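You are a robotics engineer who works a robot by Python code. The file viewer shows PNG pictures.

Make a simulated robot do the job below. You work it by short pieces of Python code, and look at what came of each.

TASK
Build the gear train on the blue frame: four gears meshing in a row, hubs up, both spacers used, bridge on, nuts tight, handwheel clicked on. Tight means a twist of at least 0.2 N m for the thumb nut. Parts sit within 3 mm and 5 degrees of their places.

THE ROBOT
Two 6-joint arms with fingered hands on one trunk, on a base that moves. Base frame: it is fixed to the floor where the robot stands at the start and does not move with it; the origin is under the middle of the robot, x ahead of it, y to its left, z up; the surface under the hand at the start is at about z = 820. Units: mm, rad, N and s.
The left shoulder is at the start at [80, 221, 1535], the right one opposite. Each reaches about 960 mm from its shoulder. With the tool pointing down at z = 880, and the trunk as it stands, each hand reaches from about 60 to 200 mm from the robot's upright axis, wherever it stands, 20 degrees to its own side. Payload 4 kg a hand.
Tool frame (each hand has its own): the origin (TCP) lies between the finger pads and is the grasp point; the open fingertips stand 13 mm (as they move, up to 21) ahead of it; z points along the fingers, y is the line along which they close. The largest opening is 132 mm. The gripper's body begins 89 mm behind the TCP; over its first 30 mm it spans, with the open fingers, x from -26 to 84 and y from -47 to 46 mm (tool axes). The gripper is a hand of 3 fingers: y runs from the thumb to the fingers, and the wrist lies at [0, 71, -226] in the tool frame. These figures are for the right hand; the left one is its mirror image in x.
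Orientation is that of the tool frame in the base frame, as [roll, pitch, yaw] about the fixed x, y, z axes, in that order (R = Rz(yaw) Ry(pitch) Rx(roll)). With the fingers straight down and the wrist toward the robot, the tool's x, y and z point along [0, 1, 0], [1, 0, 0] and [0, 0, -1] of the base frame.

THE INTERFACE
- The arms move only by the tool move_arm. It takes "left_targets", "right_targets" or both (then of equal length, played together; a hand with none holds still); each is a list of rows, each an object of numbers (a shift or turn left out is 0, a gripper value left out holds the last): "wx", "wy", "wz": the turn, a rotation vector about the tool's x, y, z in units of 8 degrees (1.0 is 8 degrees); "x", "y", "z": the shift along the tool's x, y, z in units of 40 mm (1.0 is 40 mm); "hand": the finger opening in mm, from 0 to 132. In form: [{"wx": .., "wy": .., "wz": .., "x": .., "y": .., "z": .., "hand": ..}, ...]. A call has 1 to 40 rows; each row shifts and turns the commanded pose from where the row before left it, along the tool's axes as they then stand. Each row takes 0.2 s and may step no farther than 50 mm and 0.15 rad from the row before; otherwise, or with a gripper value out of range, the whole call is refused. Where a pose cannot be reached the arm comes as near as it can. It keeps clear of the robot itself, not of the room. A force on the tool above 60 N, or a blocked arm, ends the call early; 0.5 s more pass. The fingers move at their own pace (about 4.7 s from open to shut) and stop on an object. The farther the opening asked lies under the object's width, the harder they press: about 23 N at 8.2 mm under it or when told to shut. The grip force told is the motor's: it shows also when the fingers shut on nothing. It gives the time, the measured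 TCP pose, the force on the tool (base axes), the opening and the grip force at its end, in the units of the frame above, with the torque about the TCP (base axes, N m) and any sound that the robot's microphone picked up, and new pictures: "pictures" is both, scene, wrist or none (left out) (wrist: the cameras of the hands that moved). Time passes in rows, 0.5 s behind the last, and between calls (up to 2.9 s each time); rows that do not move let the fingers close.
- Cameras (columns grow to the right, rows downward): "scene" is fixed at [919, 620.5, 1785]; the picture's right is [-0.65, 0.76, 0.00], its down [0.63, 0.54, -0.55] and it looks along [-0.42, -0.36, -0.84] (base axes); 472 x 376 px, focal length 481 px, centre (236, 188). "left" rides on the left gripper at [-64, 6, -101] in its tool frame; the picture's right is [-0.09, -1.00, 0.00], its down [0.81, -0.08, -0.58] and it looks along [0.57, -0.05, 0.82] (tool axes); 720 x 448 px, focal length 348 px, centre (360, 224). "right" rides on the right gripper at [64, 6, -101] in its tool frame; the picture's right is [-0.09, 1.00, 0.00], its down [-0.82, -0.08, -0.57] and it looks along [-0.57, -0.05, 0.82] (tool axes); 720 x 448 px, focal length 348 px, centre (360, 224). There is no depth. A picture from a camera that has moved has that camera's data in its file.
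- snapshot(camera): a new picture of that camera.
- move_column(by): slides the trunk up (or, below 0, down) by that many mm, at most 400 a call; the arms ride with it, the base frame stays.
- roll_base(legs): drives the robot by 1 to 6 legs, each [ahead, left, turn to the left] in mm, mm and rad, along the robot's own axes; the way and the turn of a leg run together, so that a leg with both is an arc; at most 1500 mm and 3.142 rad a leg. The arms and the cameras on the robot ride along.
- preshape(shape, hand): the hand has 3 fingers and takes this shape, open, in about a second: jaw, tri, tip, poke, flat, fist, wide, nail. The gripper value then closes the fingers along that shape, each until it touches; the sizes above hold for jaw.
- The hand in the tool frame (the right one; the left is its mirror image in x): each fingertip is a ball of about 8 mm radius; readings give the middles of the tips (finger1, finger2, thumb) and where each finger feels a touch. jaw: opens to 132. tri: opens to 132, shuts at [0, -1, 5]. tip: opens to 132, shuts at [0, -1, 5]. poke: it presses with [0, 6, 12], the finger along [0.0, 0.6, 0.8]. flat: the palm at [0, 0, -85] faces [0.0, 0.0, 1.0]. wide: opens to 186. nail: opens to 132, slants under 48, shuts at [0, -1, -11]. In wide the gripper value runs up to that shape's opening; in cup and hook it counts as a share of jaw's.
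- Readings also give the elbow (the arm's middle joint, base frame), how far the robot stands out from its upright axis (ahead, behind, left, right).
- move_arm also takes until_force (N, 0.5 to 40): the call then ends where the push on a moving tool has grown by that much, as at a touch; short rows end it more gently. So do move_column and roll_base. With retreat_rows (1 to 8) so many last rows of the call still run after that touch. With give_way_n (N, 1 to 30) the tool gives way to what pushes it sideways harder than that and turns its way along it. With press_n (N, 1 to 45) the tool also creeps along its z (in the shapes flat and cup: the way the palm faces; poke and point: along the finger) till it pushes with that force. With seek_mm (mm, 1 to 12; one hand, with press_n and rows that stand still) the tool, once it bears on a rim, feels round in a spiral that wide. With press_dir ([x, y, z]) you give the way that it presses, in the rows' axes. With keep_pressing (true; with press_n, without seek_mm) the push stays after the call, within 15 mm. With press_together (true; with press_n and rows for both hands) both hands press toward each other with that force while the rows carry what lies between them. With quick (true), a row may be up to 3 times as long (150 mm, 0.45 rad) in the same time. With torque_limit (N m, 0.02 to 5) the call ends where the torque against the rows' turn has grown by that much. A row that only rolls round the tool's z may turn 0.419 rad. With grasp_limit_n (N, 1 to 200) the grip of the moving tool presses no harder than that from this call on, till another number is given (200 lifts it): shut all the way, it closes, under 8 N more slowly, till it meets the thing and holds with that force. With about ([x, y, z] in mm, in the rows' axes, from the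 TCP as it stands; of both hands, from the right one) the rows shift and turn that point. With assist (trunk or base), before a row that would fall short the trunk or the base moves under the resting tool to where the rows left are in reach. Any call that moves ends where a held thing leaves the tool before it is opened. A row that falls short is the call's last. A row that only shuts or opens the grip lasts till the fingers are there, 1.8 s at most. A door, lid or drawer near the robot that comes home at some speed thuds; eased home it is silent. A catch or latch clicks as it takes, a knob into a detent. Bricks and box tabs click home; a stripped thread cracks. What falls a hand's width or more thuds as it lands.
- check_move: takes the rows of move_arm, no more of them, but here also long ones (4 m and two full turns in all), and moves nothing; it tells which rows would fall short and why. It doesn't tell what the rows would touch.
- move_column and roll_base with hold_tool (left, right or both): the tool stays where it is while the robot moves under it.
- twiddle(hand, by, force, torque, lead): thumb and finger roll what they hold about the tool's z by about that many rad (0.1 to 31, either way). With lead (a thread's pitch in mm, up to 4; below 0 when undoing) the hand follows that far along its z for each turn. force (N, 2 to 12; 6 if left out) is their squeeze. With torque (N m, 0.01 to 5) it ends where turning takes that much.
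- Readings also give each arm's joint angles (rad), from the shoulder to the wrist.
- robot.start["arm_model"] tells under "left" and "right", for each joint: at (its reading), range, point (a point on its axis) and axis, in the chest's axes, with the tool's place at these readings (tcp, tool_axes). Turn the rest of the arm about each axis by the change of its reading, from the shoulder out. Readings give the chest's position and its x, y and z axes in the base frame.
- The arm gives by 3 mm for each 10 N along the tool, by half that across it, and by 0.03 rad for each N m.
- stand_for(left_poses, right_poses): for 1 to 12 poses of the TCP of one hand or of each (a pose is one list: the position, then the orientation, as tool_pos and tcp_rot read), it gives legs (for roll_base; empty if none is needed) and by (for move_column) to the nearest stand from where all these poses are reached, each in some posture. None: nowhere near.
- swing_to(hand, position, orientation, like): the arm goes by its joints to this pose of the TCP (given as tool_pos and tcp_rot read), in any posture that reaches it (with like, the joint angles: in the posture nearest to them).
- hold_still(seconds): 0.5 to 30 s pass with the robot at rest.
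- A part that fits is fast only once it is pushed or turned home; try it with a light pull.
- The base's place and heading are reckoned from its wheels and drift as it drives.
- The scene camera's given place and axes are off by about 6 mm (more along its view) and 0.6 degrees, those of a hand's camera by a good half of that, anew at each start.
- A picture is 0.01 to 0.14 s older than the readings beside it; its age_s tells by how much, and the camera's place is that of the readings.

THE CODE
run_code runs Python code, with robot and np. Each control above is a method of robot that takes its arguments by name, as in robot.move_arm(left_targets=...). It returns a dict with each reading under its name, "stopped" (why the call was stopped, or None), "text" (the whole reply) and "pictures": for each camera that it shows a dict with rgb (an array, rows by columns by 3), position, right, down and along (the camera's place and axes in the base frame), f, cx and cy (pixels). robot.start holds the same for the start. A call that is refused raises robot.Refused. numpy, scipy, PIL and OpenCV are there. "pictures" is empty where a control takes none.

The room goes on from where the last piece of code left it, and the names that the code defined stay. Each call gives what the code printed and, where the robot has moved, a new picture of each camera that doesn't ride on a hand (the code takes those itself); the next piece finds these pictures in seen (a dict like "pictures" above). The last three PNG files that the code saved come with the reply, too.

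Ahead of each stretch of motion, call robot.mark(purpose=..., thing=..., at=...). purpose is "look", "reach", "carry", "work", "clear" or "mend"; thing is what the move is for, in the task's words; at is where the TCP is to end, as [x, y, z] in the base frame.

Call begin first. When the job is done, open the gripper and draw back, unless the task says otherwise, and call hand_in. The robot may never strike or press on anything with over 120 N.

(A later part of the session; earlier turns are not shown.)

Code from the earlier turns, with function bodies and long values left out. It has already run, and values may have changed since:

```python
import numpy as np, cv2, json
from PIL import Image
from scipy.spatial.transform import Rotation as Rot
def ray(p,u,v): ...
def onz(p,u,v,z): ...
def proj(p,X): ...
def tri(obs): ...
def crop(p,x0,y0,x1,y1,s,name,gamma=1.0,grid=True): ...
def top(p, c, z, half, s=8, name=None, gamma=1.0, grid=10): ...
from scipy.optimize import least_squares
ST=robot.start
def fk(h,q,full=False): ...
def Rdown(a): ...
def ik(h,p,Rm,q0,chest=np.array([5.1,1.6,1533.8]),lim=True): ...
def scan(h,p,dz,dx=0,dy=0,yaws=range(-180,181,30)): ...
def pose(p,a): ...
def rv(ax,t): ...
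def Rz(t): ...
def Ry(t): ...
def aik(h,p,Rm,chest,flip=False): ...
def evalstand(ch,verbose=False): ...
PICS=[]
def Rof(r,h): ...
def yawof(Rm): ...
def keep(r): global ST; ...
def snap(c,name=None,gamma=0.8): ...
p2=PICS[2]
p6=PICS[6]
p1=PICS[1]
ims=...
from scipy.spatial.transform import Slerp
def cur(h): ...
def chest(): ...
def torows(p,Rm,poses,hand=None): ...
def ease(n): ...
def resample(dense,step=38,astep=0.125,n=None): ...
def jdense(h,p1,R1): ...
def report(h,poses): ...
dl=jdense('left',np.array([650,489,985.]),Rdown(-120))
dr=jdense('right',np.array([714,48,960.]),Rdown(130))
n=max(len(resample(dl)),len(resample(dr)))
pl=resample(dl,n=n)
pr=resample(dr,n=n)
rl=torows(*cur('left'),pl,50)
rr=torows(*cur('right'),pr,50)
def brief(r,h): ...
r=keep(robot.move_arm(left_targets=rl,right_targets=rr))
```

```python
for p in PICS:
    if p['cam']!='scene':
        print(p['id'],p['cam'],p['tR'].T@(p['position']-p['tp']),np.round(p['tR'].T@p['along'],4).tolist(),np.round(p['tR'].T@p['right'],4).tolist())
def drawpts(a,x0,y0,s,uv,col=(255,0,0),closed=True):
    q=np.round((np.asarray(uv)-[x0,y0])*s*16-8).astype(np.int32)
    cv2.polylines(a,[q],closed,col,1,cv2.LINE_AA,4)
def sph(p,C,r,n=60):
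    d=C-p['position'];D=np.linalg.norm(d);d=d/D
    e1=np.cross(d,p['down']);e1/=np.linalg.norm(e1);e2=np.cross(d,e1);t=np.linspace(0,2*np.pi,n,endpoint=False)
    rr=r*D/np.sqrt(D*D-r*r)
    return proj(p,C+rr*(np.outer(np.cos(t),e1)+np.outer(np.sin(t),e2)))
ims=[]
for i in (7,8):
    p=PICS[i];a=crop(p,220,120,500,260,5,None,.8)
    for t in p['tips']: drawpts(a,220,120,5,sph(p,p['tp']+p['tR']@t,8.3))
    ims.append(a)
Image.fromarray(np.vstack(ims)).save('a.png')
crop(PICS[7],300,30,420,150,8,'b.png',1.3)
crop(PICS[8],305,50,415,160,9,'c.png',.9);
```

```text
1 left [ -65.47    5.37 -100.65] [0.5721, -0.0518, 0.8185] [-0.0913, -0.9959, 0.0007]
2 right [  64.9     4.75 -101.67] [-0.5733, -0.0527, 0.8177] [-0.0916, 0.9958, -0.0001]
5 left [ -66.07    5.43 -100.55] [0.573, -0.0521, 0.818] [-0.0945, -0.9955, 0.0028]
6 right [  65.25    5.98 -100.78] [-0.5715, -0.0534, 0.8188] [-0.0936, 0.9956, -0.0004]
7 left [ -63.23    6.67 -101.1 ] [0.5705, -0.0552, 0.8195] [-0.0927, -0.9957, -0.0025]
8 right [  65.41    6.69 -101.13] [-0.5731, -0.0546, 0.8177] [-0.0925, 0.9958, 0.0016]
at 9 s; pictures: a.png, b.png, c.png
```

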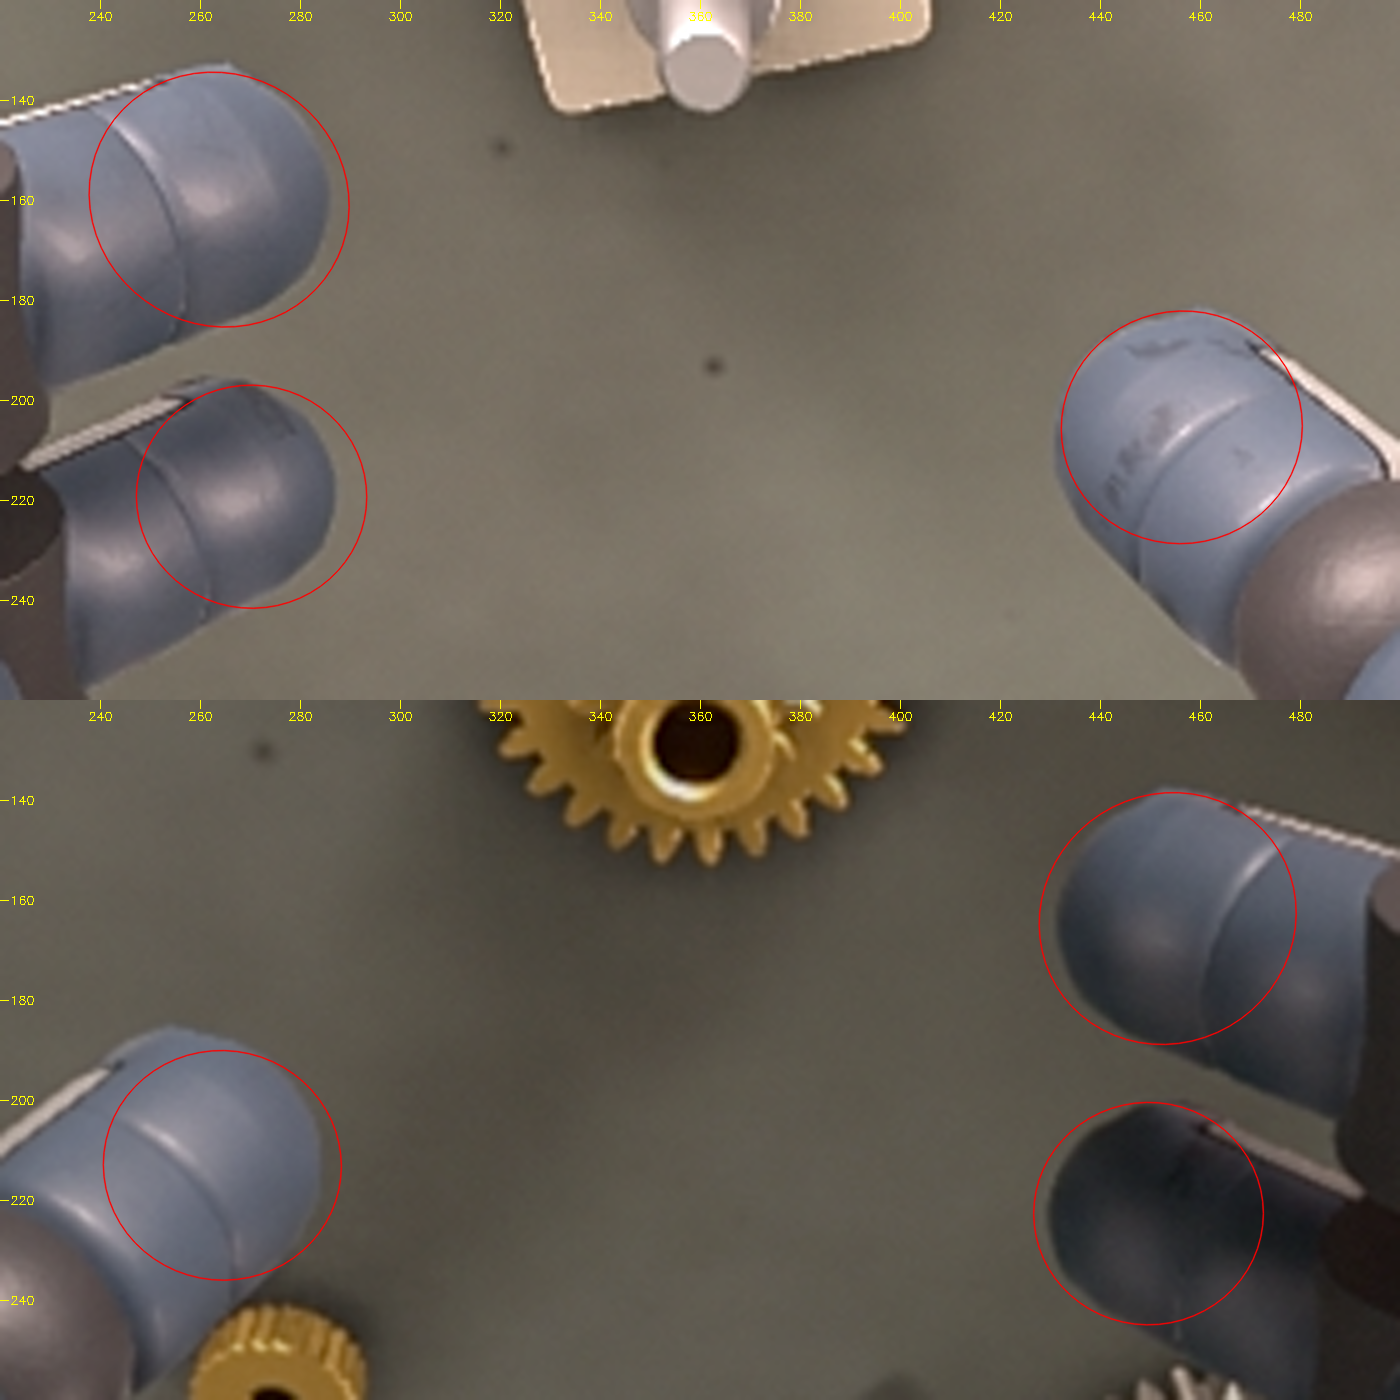

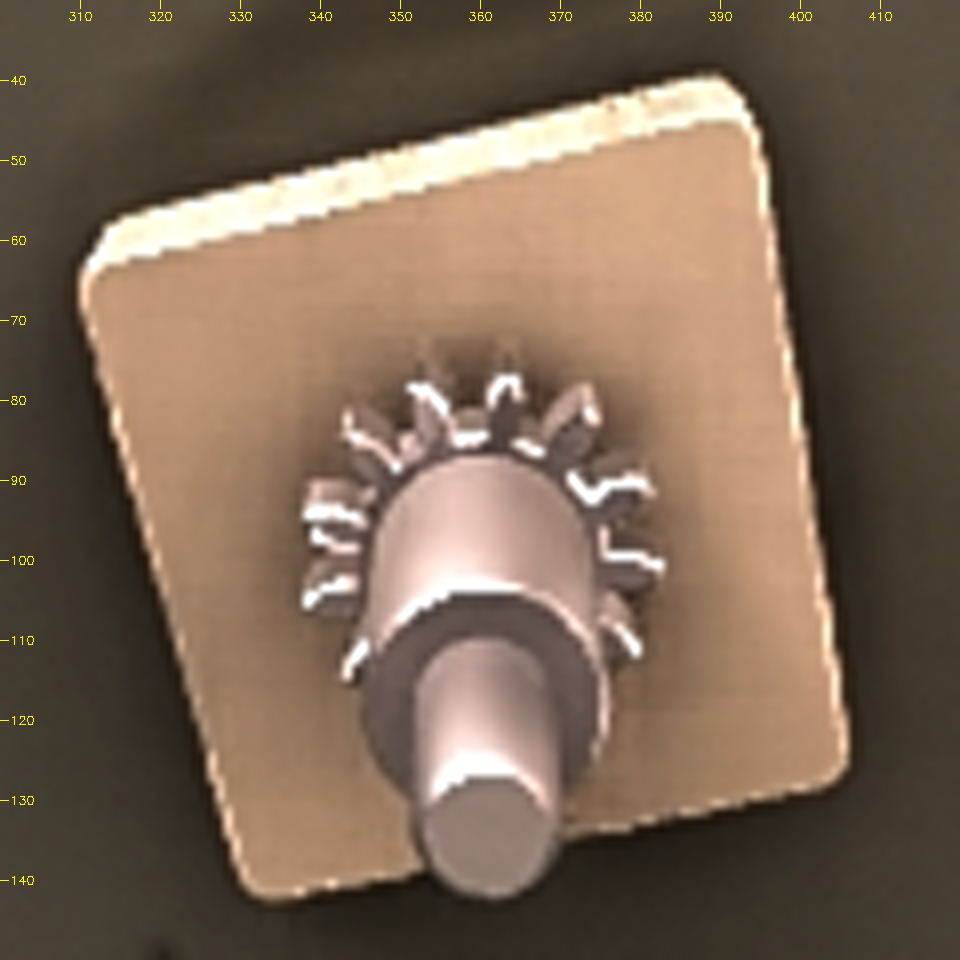

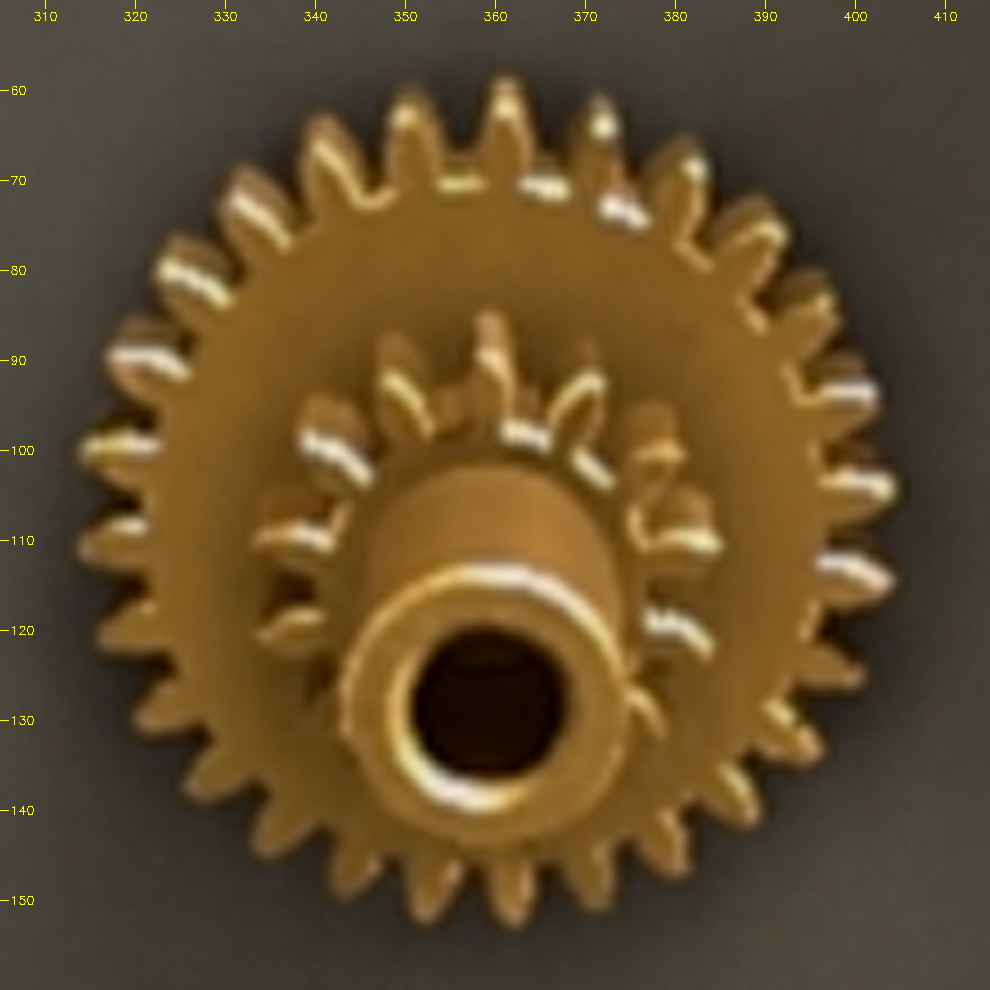

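```python
from scipy import ndimage as ni
def specks(p,zt=820):
    g=np.log(p['rgb'].astype(float).mean(2)+5)
    out=[]
    sg=0.8 if p['cam']=='scene' else 1.5
    d=ni.gaussian_filter(g,sg*3)-ni.gaussian_filter(g,sg)
    mx=(d==ni.maximum_filter(d,7))&(d>0.045)
    W=4 if p['cam']=='scene' else 8
    gs=ni.gaussian_filter(g,0.8)
    yy,xx=np.mgrid[-W:W+1,-W:W+1];rr=np.hypot(xx,yy)
    for v,u in zip(*np.nonzero(mx)):
        if v<W or u<W or v>=g.shape[0]-W or u>=g.shape[1]-W: continue
        w=gs[v-W:v+W+1,u-W:u+W+1]; ring=w[rr>W-1.5]
        c=p['rgb'][v-W:v+W+1,u-W:u+W+1].reshape(-1,3).mean(0)
        if ring.std()>0.035 or (c.max()-c.min())/c.max()>0.3 or c[2]>c[0]: continue
        k=np.median(ring)-w; k=np.clip(k-0.35*k.max(),0,None)*(rr<W-1)
        uu=u+.5+(k*xx).sum()/k.sum();vv=v+.5+(k*yy).sum()/k.sum()
        X=onz(p,uu,vv,zt)
        if np.linalg.norm(X-p['position'])<(1500 if p['cam']=='scene' else 600): out.append((uu,vv,X))
    return out
S9=snap('scene')
OBS={}  # name -> list of (pic,u,v)
def ob(name,i,u,v): OBS.setdefault(name,{})[i]=(u,v)
for n,l in dict(white=[(1,378,91.7),(6,391.5,150),(8,131.5,43),(7,191,329.5),(9,128.7,298.7)],gold=[(6,316.7,333.5),(8,358.9,128.6),(9,99,218.5)],steel=[(2,374,340),(6,221.5,430),(0,96.3,129.7)],
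   white2=[(6,364,382.5),(8,470.5,302),(9,53,202.5)],nut1=[(6,456.7,295),(8,274.5,261),(9,54.5,272.5)],
   br0=[(6,178.5,97),(9,195,263.7)],br1=[(6,184,171),(9,181.8,243.7)],br2=[(6,210.5,213.5),(8,528,9),(9,166.5,235.3)],br3=[(6,194.5,250.5),(8,589,64),(9,163,217.3)],br4=[(6,215,291),(8,588,137),(2,449,80.5),(9,146.8,205.3)],br5=[(6,217,327),(8,633.5,160.5),(2,425,157),(9,135.5,188.7)],
   bolt1=[(9,209.6,137.3),(2,113.5,146)],bolt2=[(9,182,153.4),(2,231.5,158.5)],ptop=[(1,451.5,437.3),(7,361.2,134.3),(9,275.8,317.6)]).items():
    for i,u,v in l: ob(n,i,u,v)
RAW={}; SPK={}; CAL={'left':np.zeros(6),'right':np.zeros(6),'scene':np.zeros(6)}; PTS={}; ZT=820.
def raw(p):
    if p['id'] not in RAW: RAW[p['id']]=(p['position'].copy(),Rot.from_matrix(np.c_[p['right'],p['down'],p['along']]).as_matrix())
    return RAW[p['id']]
def campose(p,cal,e=np.zeros(6),drift=np.zeros(3)):
    o,M=raw(p); o=o+M@cal[:3]+e[:3]; M=M@Rot.from_rotvec(cal[3:]+e[3:]).as_matrix()
    if p['id'] in (1,2): o=Rz(drift[2])@o+[drift[0],drift[1],0];M=Rz(drift[2])@M
    return o,M
def setpose(p,o,M): p['position']=o;p['right'],p['down'],p['along']=M.T
def BA(ids=None,verbose=True):
    global ZT
    ids=[p['id'] for p in PICS if p['cam']!='scene']+[0,9] if ids is None else ids
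    allp=[]
    for i in ids:
        raw(PICS[i])
        if i not in SPK: SPK[i]=[(u,v) for u,v,X in specks(PICS[i])]
        allp+=[(i,u,v,onz(PICS[i],u,v,ZT)) for u,v in SPK[i] if i!=0]
    cl=[]
    for a in sorted(allp,key=lambda a:np.linalg.norm(a[3]-PICS[a[0]]['position'])):
        for c in cl:
            if np.linalg.norm(c[0][3]-a[3])<TOL and a[0] not in [b[0] for b in c]: c.append(a);break
        else: cl.append([a])
    cl=[c for c in cl if len(c)>1]
    names=[n for n in OBS if len([i for i in OBS[n] if i in ids])>1]
    X0=[tri([(PICS[i],*uv) for i,uv in OBS[n].items() if i in ids])[0] for n in names]+[c[0][3] for c in cl]
    O=[(ids.index(i),k,*uv) for k,n in enumerate(names) for i,uv in OBS[n].items() if i in ids]+[(ids.index(a[0]),len(names)+k,a[1],a[2]) for k,c in enumerate(cl) for a in c]
    O=np.array(O);oi=O[:,0].astype(int);ok=O[:,1].astype(int);nI=len(ids);cams=['left','right','scene']
    K=np.array([[PICS[i]['f'],PICS[i]['cx'],PICS[i]['cy']] for i in ids])
    sc=np.r_[[2.5]*3,[.005]*3,[2.5]*3,[.005]*3,[7]*3,[.01]*3,4,4,.006,5,np.concatenate([[.5]*3+[.0015]*3 if PICS[i]['cam']!='scene' else [1e-3]*3+[1e-6]*3 for i in ids])]
    nP=len(sc);X0=np.array(X0)
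    def un(x):
        y=x[:nP]*sc; ps=[campose(PICS[i],y[6*cams.index(PICS[i]['cam']):][:6],y[22+6*k:28+6*k],y[18:21]) for k,i in enumerate(ids)]
        return y,ps,X0+x[nP:].reshape(-1,3)
    def f(x):
        y,ps,X=un(x);o=np.array([a for a,b in ps]);M=np.array([b for a,b in ps])
        c=np.einsum('ni,nij->nj',X[ok]-o[oi],M[oi]);e=(K[oi,1:]+K[oi,:1]*c[:,:2]/c[:,2:]-O[:,2:])/0.4
        e=e/(1+(e**2).sum(1,keepdims=True)/4)**.35
        return np.r_[e.ravel(),(X[len(names):,2]-820-y[21])/0.1,x[:nP]]
    from scipy.sparse import lil_matrix
    nR=2*len(O)+len(cl)+nP;J=lil_matrix((nR,nP+X0.size),dtype=int)
    for j in range(len(O)):
        c=6*cams.index(PICS[ids[oi[j]]]['cam'])
        J[2*j:2*j+2,c:c+6]=1;J[2*j:2*j+2,18:21]=1;J[2*j:2*j+2,22+6*oi[j]:28+6*oi[j]]=1;J[2*j:2*j+2,nP+3*ok[j]:nP+3*ok[j]+3]=1
    for k in range(len(cl)): J[2*len(O)+k,21]=1;J[2*len(O)+k,nP+3*(len(names)+k)+2]=1
    for k in range(nP): J[2*len(O)+len(cl)+k,k]=1
    from scipy.optimize._numdiff import approx_derivative,group_columns
    gr=group_columns(J)
    s=least_squares(f,np.zeros(nP+X0.size),jac=lambda x:approx_derivative(f,x,method='2-point',abs_step=1e-5,sparsity=(J,gr)).toarray(),method='lm',max_nfev=60)
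    y,ps,X=un(s.x);ZT=820+y[21]
    sd=np.sqrt(np.diag(np.linalg.inv(s.jac.T@s.jac)))[:22]*sc[:22]
    for k,c in enumerate(cams): CAL[c]=y[6*k:6*k+6];print(c,CAL[c][:3],np.degrees(CAL[c][3:]),'sd',sd[6*k:6*k+3])
    print('drift',y[18:21],'table',round(ZT,2),round(sd[21],2),'specks',len(cl),'obs',len(O),'rms',np.sqrt((s.fun[:2*len(O)]**2).mean())*.4)
    for i,(o,M) in zip(ids,ps): setpose(PICS[i],o,M)
    for k,n in enumerate(names):
        PTS[n]=X[k]
        if verbose is True or (verbose and n in verbose): print(n,X[k],{i:round(float(np.linalg.norm(proj(PICS[i],X[k])-uv)),1) for i,uv in OBS[n].items() if i in ids})
    return y
TOL=9;BA(verbose=False);TOL=4;y=BA()
```

```text
pic 9 scene
code13:18: RuntimeWarning: invalid value encountered in scalar divide
  uu=u+.5+(k*xx).sum()/k.sum();vv=v+.5+(k*yy).sum()/k.sum()
left [-0.74  3.13  2.63] [ 0.02  0.34 -0.18] sd [0.82 1.16 1.38]
right [1.42 1.23 3.12] [ 0.14  0.19 -0.06] sd [0.71 1.2  1.33]
scene [ 0.15 -0.16  5.44] [-0.18 -0.02  0.35] sd [3.56 3.7  2.42]
drift [-0.39  1.05 -0.  ] table 824.62 1.89 specks 16 obs 80 rms 0.7644076918157974
left [-0.84  3.11  2.6 ] [ 0.02  0.36 -0.17] sd [0.8  1.15 1.38]
right [1.42 1.22 3.17] [ 0.14  0.19 -0.06] sd [0.71 1.2  1.32]
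scene [ 0.11 -0.2   5.5 ] [-0.18 -0.02  0.34] sd [3.56 3.7  2.41]
drift [-0.37  0.97 -0.  ] table 824.57 1.88 specks 16 obs 81 rms 0.7596937165919191
white [796.71 227.79 846.71] {1: 0.2, 6: 0.2, 8: 427.7, 7: 0.1, 9: 0.1}
gold [716.73  52.39 867.85] {6: 0.1, 8: 0.0, 9: 0.4}
steel [ 553.48 -152.34  858.6 ] {2: 0.1, 6: 0.1, 0: 0.4}
white2 [766.66 112.45 956.18] {6: 0.0, 8: 80.8, 9: 45.3}
nut1 [857.75  64.06 839.32] {6: 0.1, 8: 0.1, 9: 0.2}
br0 [652.58 275.48 839.6 ] {6: 0.1, 9: 0.2}
br1 [637.3  222.07 842.5 ] {6: 0.0, 9: 0.0}
br2 [602.58 128.39 751.5 ] {6: 7.7, 8: 0.0, 9: 7.1}
br3 [617.79 144.76 842.76] {6: 0.2, 8: 0.2, 9: 0.3}
br4 [620.02  94.74 843.97] {6: 0.5, 8: 140.2, 2: 0.2, 9: 0.3}
br5 [648.25 124.61 944.06] {6: 45.2, 8: 0.0, 2: 193.8, 9: 9.4}
bolt1 [382.09  72.83 849.17] {9: 0.3, 2: 0.1}
bolt2 [462.81  55.35 848.15] {9: 0.0, 2: 0.0}
ptop [653.83 488.1  911.64] {1: 0.2, 7: 0.1, 9: 0.6}
at 9 s; pictures: none, as the robot has not moved
```

```python
ob('white',8,470.5,302);ob('white2',8,131.5,42);ob('br4',8,528,9);ob('br3',8,589,64);ob('br2',8,588,137);ob('br1',8,633.5,160.5);del OBS['br5'][8]
import warnings;warnings.filterwarnings('ignore')
TOL=4;y=BA()
for i,l in ((7,[(260,159),(264.5,219),(455,205.5)]),(8,[(456.7,163.7),(452.3,222.5),(260.3,210)])):
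    p=PICS[i]
    print([proj(p,p['tp']+p['tR']@t)-uv for t,uv in zip(p['tips'],l)])
    print(p['tR'].T@(p['position']-p['tp']))
```

```text
left [-0.99  2.74  2.63] [ 0.01  0.37 -0.12] sd [0.79 1.12 1.37]
right [1.49 1.48 3.19] [ 0.23  0.17 -0.05] sd [0.68 1.17 1.31]
scene [-0.7  -1.2   4.66] [-0.23  0.03  0.31] sd [3.43 3.53 2.34]
drift [-0.56  0.08  0.  ] table 824.15 1.85 specks 16 obs 81 rms 0.12477658320910785
white [796.82 227.4  845.77] {1: 0.3, 6: 0.2, 8: 0.2, 7: 0.1, 9: 0.1}
gold [716.73  52.43 867.72] {6: 0.2, 8: 0.0, 9: 0.5}
steel [ 553.42 -152.36  858.2 ] {2: 0.2, 6: 0.2, 0: 0.4}
white2 [753.51 -73.01 846.25] {6: 0.0, 8: 0.0, 9: 0.2}
nut1 [857.8   63.98 839.07] {6: 0.2, 8: 0.1, 9: 0.2}
br0 [652.67 275.61 839.85] {6: 0.1, 9: 0.2}
br1 [637.38 222.21 842.66] {6: 0.0, 9: 0.0, 8: 0.0}
br2 [644.77 182.48 842.71] {6: 0.2, 8: 0.1, 9: 0.2}
br3 [617.75 144.87 842.75] {6: 0.2, 8: 0.1, 9: 0.3}
br4 [619.85  94.38 843.37] {6: 0.3, 8: 0.1, 2: 0.2, 9: 0.3}
br5 [605.01  41.64 843.86] {6: 0.2, 2: 0.1, 9: 0.1}
bolt1 [381.46  72.28 848.47] {9: 0.3, 2: 0.1}
bolt2 [462.16  54.62 846.93] {9: 0.0, 2: 0.0}
ptop [653.56 488.21 911.41] {1: 0.2, 7: 0.1, 9: 0.7}
[array([ 2.19, -9.09]), array([ 4.01, -7.48]), array([ 2.84, -7.94])]
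[ -59.38    7.18 -100.49]
[array([-7.32, -4.  ]), array([-6.47, -2.17]), array([-3.49,  0.13])]
[ 62.34   7.99 -99.52]
at 9 s; pictures: none, as the robot has not moved
```

```python
def mount(h):
    s=1 if h=='right' else -1
    al=np.array([-.5723*s,-.053,.8183]);al/=np.linalg.norm(al);rt=np.array([-.0922,.9957*s,0]);rt-=al*(al@rt);rt/=np.linalg.norm(rt)
    return np.array([64.45*s,5.9,-101]),np.c_[rt,np.cross(al,rt),al]
TIPOBS={'left':[((-12,33,5.8),(260,159)),((12,33,5.8),(264.5,219)),((0,-34,4.4),(455,205.5))],'right':[((12,33,5.8),(456.7,163.7)),((-12,33,5.8),(452.3,222.5)),((0,-34,4.4),(260.3,210))]}
def toolcam(h,cal=None,rgb=None):
    cal=CAL[h] if cal is None else cal
    o,M=mount(h);o=o+M@cal[:3];M=M@Rot.from_rotvec(cal[3:]).as_matrix()
    return dict(position=o,right=M[:,0],down=M[:,1],along=M[:,2],f=347.7,cx=360.,cy=224.,rgb=rgb)
def extra(y):
    e=[]
    for k,h in enumerate(['left','right']):
        c=toolcam(h,y[6*k:6*k+6]); e+=[(proj(c,X)-uv)/1.2 for X,uv in TIPOBS[h]]
    return np.concatenate(e)
def BA(ids=None,verbose=True):
    global ZT
    ids=[p['id'] for p in PICS if p['cam']!='scene']+[0,9] if ids is None else ids
    allp=[]
    for i in ids:
        raw(PICS[i])
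        if i not in SPK: SPK[i]=[(u,v) for u,v,X in specks(PICS[i])]
        allp+=[(i,u,v,onz(PICS[i],u,v,ZT)) for u,v in SPK[i] if i!=0]
    cl=[]
    for a in sorted(allp,key=lambda a:np.linalg.norm(a[3]-PICS[a[0]]['position'])):
        for c in cl:
            if np.linalg.norm(c[0][3]-a[3])<TOL and a[0] not in [b[0] for b in c]: c.append(a);break
        else: cl.append([a])
    cl=[c for c in cl if len(c)>1]
    names=[n for n in OBS if len([i for i in OBS[n] if i in ids])>1]
    X0=[tri([(PICS[i],*uv) for i,uv in OBS[n].items() if i in ids])[0] for n in names]+[c[0][3] for c in cl]
    O=[(ids.index(i),k,*uv) for k,n in enumerate(names) for i,uv in OBS[n].items() if i in ids]+[(ids.index(a[0]),len(names)+k,a[1],a[2]) for k,c in enumerate(cl) for a in c]
    O=np.array(O);oi=O[:,0].astype(int);ok=O[:,1].astype(int);nI=len(ids);cams=['left','right','scene']
    K=np.array([[PICS[i]['f'],PICS[i]['cx'],PICS[i]['cy']] for i in ids])
    sc=np.r_[[2.]*3,[.004]*3,[2.]*3,[.004]*3,[6]*3,[.008]*3,4,4,.006,5,np.concatenate([[.5]*3+[.0015]*3 if PICS[i]['cam']!='scene' else [1e-3]*3+[1e-6]*3 for i in ids])]
    nP=len(sc);X0=np.array(X0)
    def un(x):
        y=x[:nP]*sc; ps=[campose(PICS[i],y[6*cams.index(PICS[i]['cam']):][:6],y[22+6*k:28+6*k],y[18:21]) for k,i in enumerate(ids)]
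        return y,ps,X0+x[nP:].reshape(-1,3)
    def f(x):
        y,ps,X=un(x);o=np.array([a for a,b in ps]);M=np.array([b for a,b in ps])
        c=np.einsum('ni,nij->nj',X[ok]-o[oi],M[oi]);e=(K[oi,1:]+K[oi,:1]*c[:,:2]/c[:,2:]-O[:,2:])/0.3
        e=e/(1+(e**2).sum(1,keepdims=True)/4)**.35
        return np.r_[e.ravel(),(X[len(names):,2]-820-y[21])/0.1,x[:nP],extra(y)]
    from scipy.sparse import lil_matrix
    nR=2*len(O)+len(cl)+nP+12;J=lil_matrix((nR,nP+X0.size),dtype=int);J[nR-12:,:12]=1
    for j in range(len(O)):
        c=6*cams.index(PICS[ids[oi[j]]]['cam'])
        J[2*j:2*j+2,c:c+6]=1;J[2*j:2*j+2,18:21]=1;J[2*j:2*j+2,22+6*oi[j]:28+6*oi[j]]=1;J[2*j:2*j+2,nP+3*ok[j]:nP+3*ok[j]+3]=1
    for k in range(len(cl)): J[2*len(O)+k,21]=1;J[2*len(O)+k,nP+3*(len(names)+k)+2]=1
    for k in range(nP): J[2*len(O)+len(cl)+k,k]=1
    from scipy.optimize._numdiff import approx_derivative,group_columns
    gr=group_columns(J)
    s=least_squares(f,np.zeros(nP+X0.size),jac=lambda x:approx_derivative(f,x,method='2-point',abs_step=1e-5,sparsity=(J,gr)).toarray(),method='lm',max_nfev=60)
    y,ps,X=un(s.x);ZT=820+y[21]
    sd=np.sqrt(np.diag(np.linalg.pinv(s.jac.T@s.jac)))[:22]*sc[:22]
    for k,c in enumerate(cams): CAL[c]=y[6*k:6*k+6];print(c,CAL[c][:3],np.degrees(CAL[c][3:]),'sd',sd[6*k:6*k+3])
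    print('drift',y[18:21],'table',round(ZT,2),round(sd[21],2),'specks',len(cl),'obs',len(O),'rms',round(np.sqrt((s.fun[:2*len(O)]**2).mean())*.3,2))
    for i,(o,M) in zip(ids,ps): setpose(PICS[i],o,M)
    for k,n in enumerate(names):
        PTS[n]=X[k]
        if verbose is True or (verbose and n in verbose): print(n,X[k],{i:round(float(np.linalg.norm(proj(PICS[i],X[k])-uv)),1) for i,uv in OBS[n].items() if i in ids})
    return y
y=BA();print(y[22:].reshape(-1,6)*[1,1,1,1e3,1e3,1e3])
def snap(c,name=None,gamma=0.8):
    keep(robot.snapshot(camera=c)); p=PICS[-1]; setpose(p,*campose(p,CAL[c]))
    if name: crop(p,0,0,p['rgb'].shape[1],p['rgb'].shape[0],2 if c!='scene' else 3,name,gamma)
    print('pic',p['id'],c); return p
def circ(c,r,n=48,ax=(0,0,1)):
    t=np.linspace(0,2*np.pi,n,endpoint=False);ax=np.array(ax,float)/np.linalg.norm(ax);e1=np.cross([0,1,0],ax);e1/=np.linalg.norm(e1);e2=np.cross(ax,e1)
    return np.asarray(c,float)+r*(np.outer(np.cos(t),e1)+np.outer(np.sin(t),e2))
def over(p,curves,s=6,name=None,gamma=1,pad=12):
    uv=np.vstack([proj(p,c) for c in curves]);x0,y0=np.maximum(0,uv.min(0)-pad).astype(int);x1,y1=(uv.max(0)+pad).astype(int)
    a=crop(p,x0,y0,x1,y1,s,None,gamma)
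    for c in curves: drawpts(a,x0,y0,s,proj(p,c),(0,255,0))
    if name: Image.fromarray(a).save(name)
    return a
def hcat(ims,name):
    H=max(a.shape[0] for a in ims);Image.fromarray(np.hstack([np.pad(a,((0,H-a.shape[0]),(0,4),(0,0))) for a in ims])).save(name)
T=PTS['ptop'];cs=[circ(T-[0,0,d],r) for d,r in [(0,4.2),(24,5),(24,9),(62,9),(62,15),(70,15)]]
hcat([over(PICS[i],cs,8) for i in (1,7)],'a.png')
T=PTS['gold'];cs=[circ(T-[0,0,d],r) for d,r in [(0,9),(26,9),(26,16),(38,29),(46,29)]]
hcat([over(PICS[i],cs,7) for i in (6,8)],'b.png')
```

```text
left [-0.19  0.8   3.76] [-0.04  0.32  0.04] sd [0.31 0.35 0.55]
right [ 0.62 -0.14  4.36] [ 0.23  0.17 -0.01] sd [0.32 0.31 0.55]
scene [-0.04  0.01  3.47] [-0.2   0.04  0.37] sd [2.79 2.8  1.88]
drift [-0.98 -0.86  0.  ] table 821.41 0.69 specks 16 obs 81 rms 0.12
white [796.66 227.11 842.85] {1: 0.2, 6: 0.3, 8: 0.1, 7: 0.2, 9: 0.1}
gold [716.26  51.62 865.1 ] {6: 0.3, 8: 0.1, 9: 0.4}
steel [ 552.13 -153.97  855.44] {2: 0.2, 6: 0.2, 0: 0.4}
white2 [753.07 -74.27 843.65] {6: 0.0, 8: 0.0, 9: 0.2}
nut1 [857.79  63.1  836.32] {6: 0.1, 8: 0.0, 9: 0.2}
br0 [652.24 275.82 837.46] {6: 0.1, 9: 0.2}
br1 [636.68 222.15 839.88] {6: 0.0, 9: 0.0, 8: 0.0}
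br2 [644.07 182.27 839.93] {6: 0.1, 8: 0.1, 9: 0.2}
br3 [616.92 144.53 839.94] {6: 0.2, 8: 0.1, 9: 0.2}
br4 [618.99  93.84 840.51] {6: 0.4, 8: 0.1, 2: 0.3, 9: 0.3}
br5 [604.05  40.88 841.03] {6: 0.2, 2: 0.1, 9: 0.1}
bolt1 [379.64  71.81 845.64] {9: 0.4, 2: 0.1}
bolt2 [460.61  54.02 844.07] {9: 0.0, 2: 0.0}
ptop [653.21 489.24 909.09] {1: 0.1, 7: 0.0, 9: 0.8}
[[-0.06  0.47 -0.14 -0.33  0.61 -0.32]
 [ 0.05 -0.49 -0.22 -0.3  -0.31  1.07]
 [ 0.13  0.2   0.24 -0.44 -0.82  0.5 ]
 [ 0.34 -0.46  0.02 -0.99  0.94 -0.08]
 [ 0.1   0.1  -0.1   0.16  1.01 -0.65]
 [-0.55  0.18  0.2   1.44  0.75 -0.43]
 [ 0.    0.   -0.   -0.   -0.   -0.  ]
 [-0.   -0.    0.    0.    0.    0.  ]]
at 9 s; pictures: a.png, b.png
```

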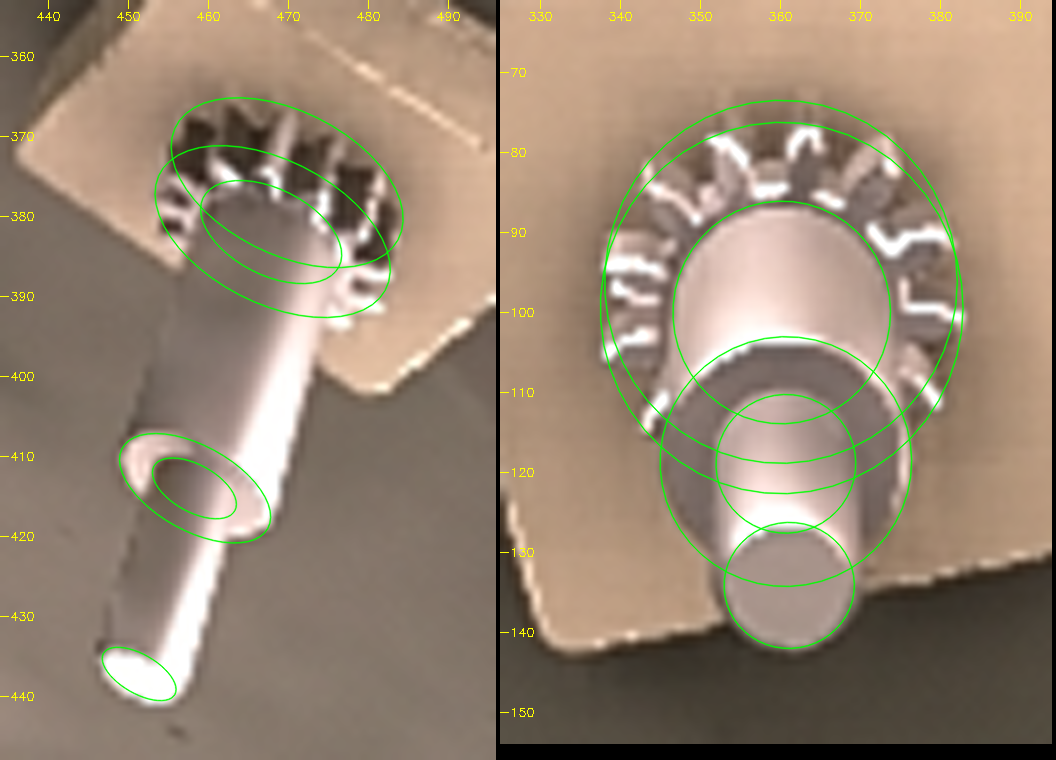

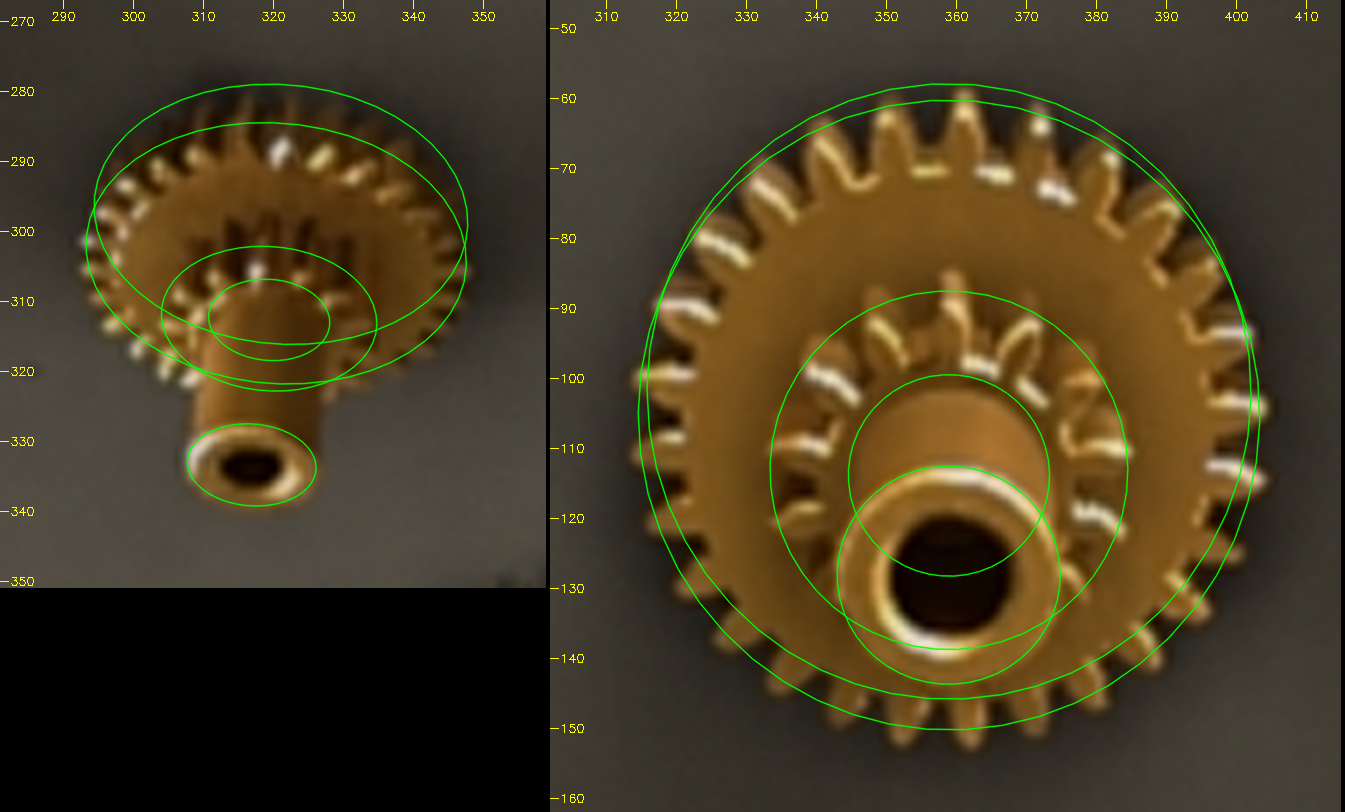

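```python
def ptool(p):
    c=toolcam(p['cam']);Mt=np.c_[c['right'],c['down'],c['along']];M=np.c_[p['right'],p['down'],p['along']]
    Rm=M@Mt.T;return p['position']-Rm@c['position'],Rm
def spline(pts,rad=40):
    pts=[np.array(a,float) for a in pts];out=[pts[0]]
    for i in range(1,len(pts)-1):
        a,b,c=pts[i-1:i+2];la,lc=np.linalg.norm(a-b),np.linalg.norm(c-b)
        rr=rad[i-1] if isinstance(rad,(list,tuple)) else rad
        A=b+(a-b)/la*min(rr,la*(.5 if i>1 else 1));C=b+(c-b)/lc*min(rr,lc*(.5 if i<len(pts)-2 else 1))
        out+=[(1-t)**2*A+2*t*(1-t)*b+t*t*C for t in np.linspace(0,1,12)]
    out.append(pts[-1]);out=np.array(out);s=np.r_[0,np.cumsum(np.linalg.norm(np.diff(out,axis=0),axis=1)+1e-9)]
    t=np.linspace(0,s[-1],150);return np.stack([np.interp(t,s,out[:,k]) for k in range(3)],1),t
def dense(h,vias,yaw=None,rad=40,hold=(0,0),frm=None,R1=None):
    p0,R0=frm or cur(h);y0=yawof(R0)
    if R1 is None: R1=Rdown(y0 if yaw is None else yaw)
    yaw=yawof(R1)
    mid=-110 if h=='left' else 100
    y0=(y0-mid+180)%360-180+mid;yaw=(yaw-mid+180)%360-180+mid
    pts,s=spline([p0]+list(vias),rad);e=Rot.from_matrix(Rdown(y0).T@R0).as_rotvec();e1=Rot.from_matrix(Rdown(yaw).T@R1).as_rotvec()
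    k=np.clip((s-hold[0])/max(1e-9,s[-1]-hold[0]-hold[1]),0,1)
    return [(p,Rdown(y0+(yaw-y0)*t)@Rot.from_rotvec(e*(1-t)+e1*t).as_matrix()) for p,t in zip(pts,k)]
def plan(h,vias,yaw=None,hand=None,step=38,astep=.125,n=None,**kw):
    d=dense(h,vias,yaw,**kw);ps=resample(d,step,astep,n)
    m=min(aik(h,p,Rm,chest())[1] for p,Rm in ps)
    if m<0.06: print('joint margin',round(m,2))
    if callable(hand): hand=[hand(i,p) for i,(p,_) in enumerate(ps)]
    return torows(*d[0],ps,hand)
def run(h,rows,check=True,**kw):
    if check:
        c=robot.check_move(**{h+'_targets':rows})['text']
        if not c.startswith('every row'): raise Exception(c)
    r=keep(robot.move_arm(**{h+'_targets':rows},**kw));brief(r,h);return r
def rel(h,d,n=1,turn=0,hand=None):
    p0,R0=cur(h);return torows(p0,R0,[(p0+np.array(d)*t,Rz(np.radians(turn*t))@R0) for t in np.arange(1,n+1)/n],hand)
def tcp_for(c,z,yaw,off=(0,2)): return np.r_[c[:2],z]-Rdown(yaw)@[off[0],off[1],0]
g=tcp_for(PTS['ptop'],878,-120)
robot.mark(purpose='reach',thing='pinion gear shaft',at=g.tolist())
r=run('left',plan('left',[g+[0,0,55],g],-120,hand=36,step=25,frm=ptool(PICS[7])))
p=snap('left','left.png');print(ptool(p)[0],g)
T=PTS['ptop'];cs=[circ(T-[0,0,d],r) for d,r in [(0,4.2),(24,5),(24,9),(62,9),(62,15),(70,15)]]
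over(p,cs,4,'a.png');
```

```text
t 11.0 stop: None | left [654.3, 490.1, 877.6] yaw -120.0 z-axis [0.0066, 0.0015] F [-0.6, 0.5, -0.8] T [0.0, 0.02, 0.02] open 36.3 gf 0.0
    left joints allow a turn about the tool's z of: [0.698, -1.396]
pic 10 left
[654.82 488.72 876.1 ] [654.21 490.98 878.  ]
at 11 s; pictures: scene, left.png, a.png
```

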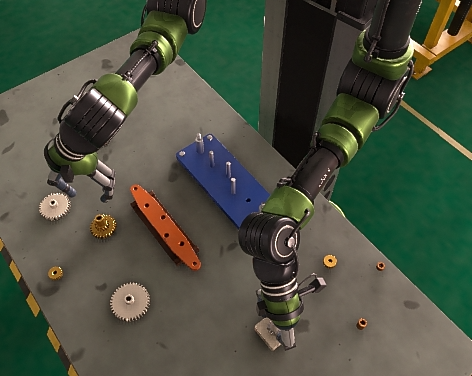

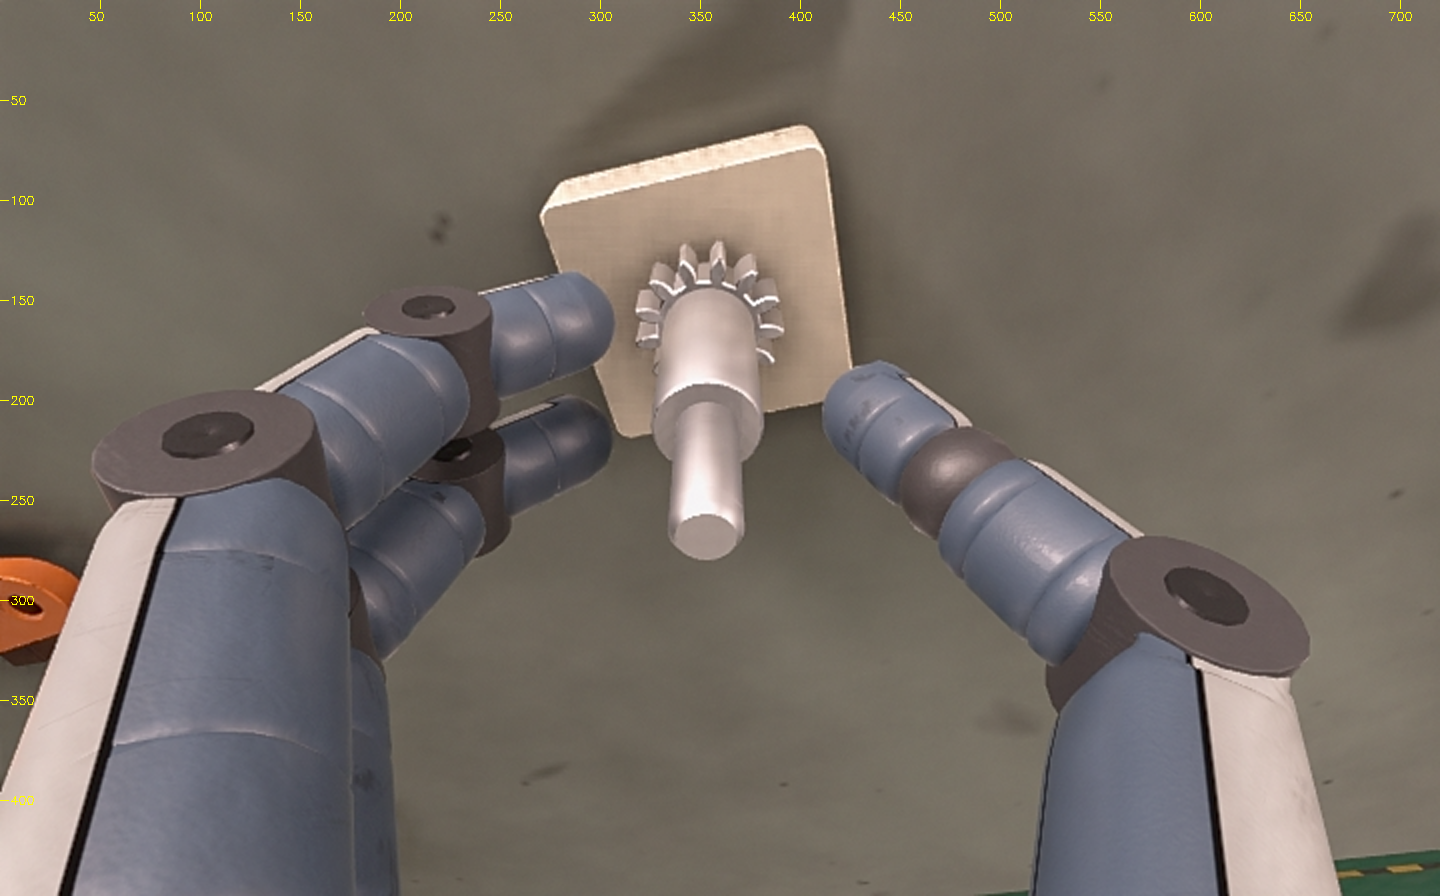

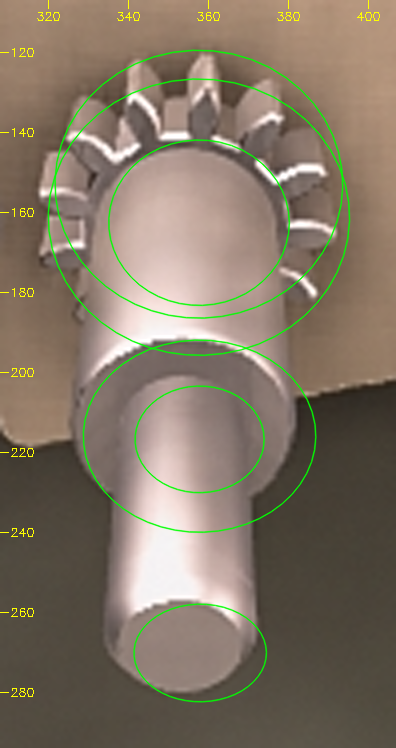

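```python
c=toolcam('left');o=onz(c,352.8,268.3,-31.5);print(o,onz(c,354,214.5,-7.5))
ob('ptop',10,352.8,268.3)
if abs(o[0])<1.2 and abs(o[1]-2)<1.2:
    r=run('left',[{'hand':0},{'hand':0},{'hand':0}],grasp_limit_n=14)
    print(r['left_fingertips'])
    p=snap('left','left.png')
```

```text
[ -0.74   1.57 -31.5 ] [-1.49  1.55 -7.5 ]
t 13.0 stop: None | left [653.0, 489.6, 877.7] yaw -120.0 z-axis [0.0056, -0.0003] F [-0.4, -0.9, -0.2] T [-0.06, -0.01, 0.0] open 10.7 gf 13.8
    left_mean force: [-0.01, -0.1, 0.12]
    left_touch: [[-8.0, 8.1, 4.9], [6.9, 7.9, 4.6], [0.5, -6.7, 2.8]]
    right_mean force: [-0.14, -0.01, -0.13]
    left joints allow a turn about the tool's z of: [0.698, -1.396]
[[-11.9, 12.4, 4.4], [10.8, 11.2, 5.0], [0.5, -13.0, 3.2]]
pic 11 left
at 13 s; pictures: scene, left.png
```

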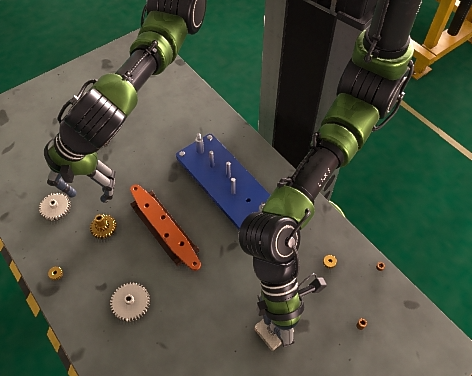

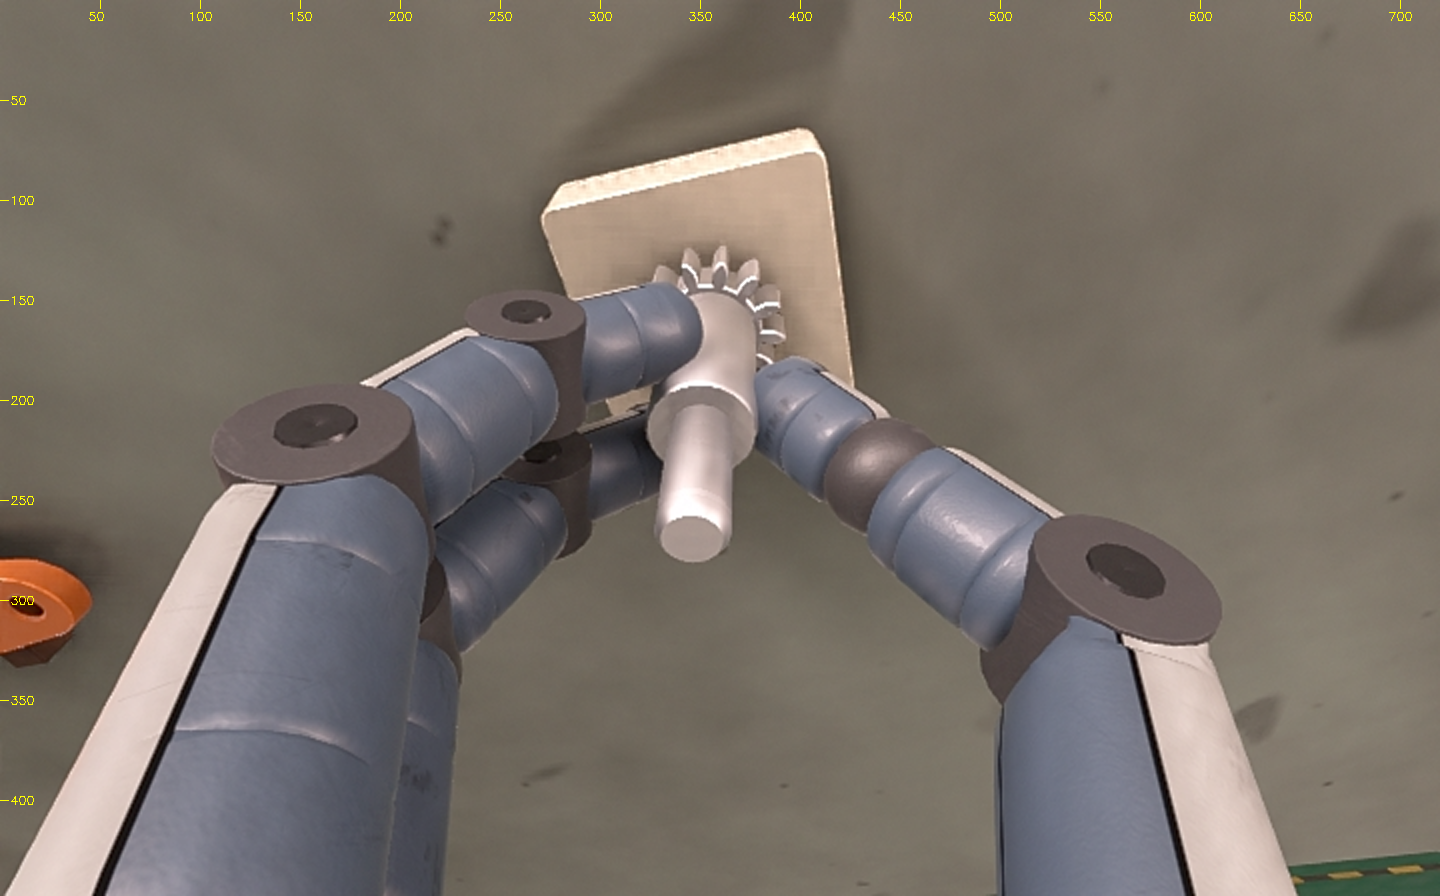

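```python
print(onz(PICS[9],248.3,200,841),onz(PICS[0],248.3,200,841))
robot.mark(purpose='carry',thing='pinion gear shaft',at=[457,265,880])
r=run('left',rel('left',[0,0,16],3)+rel('left',[0,0,34],2))
p=snap('left','left.png')
```

```text
[457.67 261.79 841.  ] [457.67 261.79 841.  ]
t 14.6 stop: None | left [652.1, 488.1, 928.8] yaw -120.0 z-axis [0.0056, -0.0003] F [0.6, -0.3, -0.9] T [-0.01, 0.02, 0.02] open 10.5 gf 13.8
    left_touch: [[-8.5, 7.7, 4.9], [7.0, 8.1, 5.1], [0.9, -6.4, 3.2]]
    left joints allow a turn about the tool's z of: [0.698, -1.222]
pic 12 left
at 15 s; pictures: scene, left.png
```

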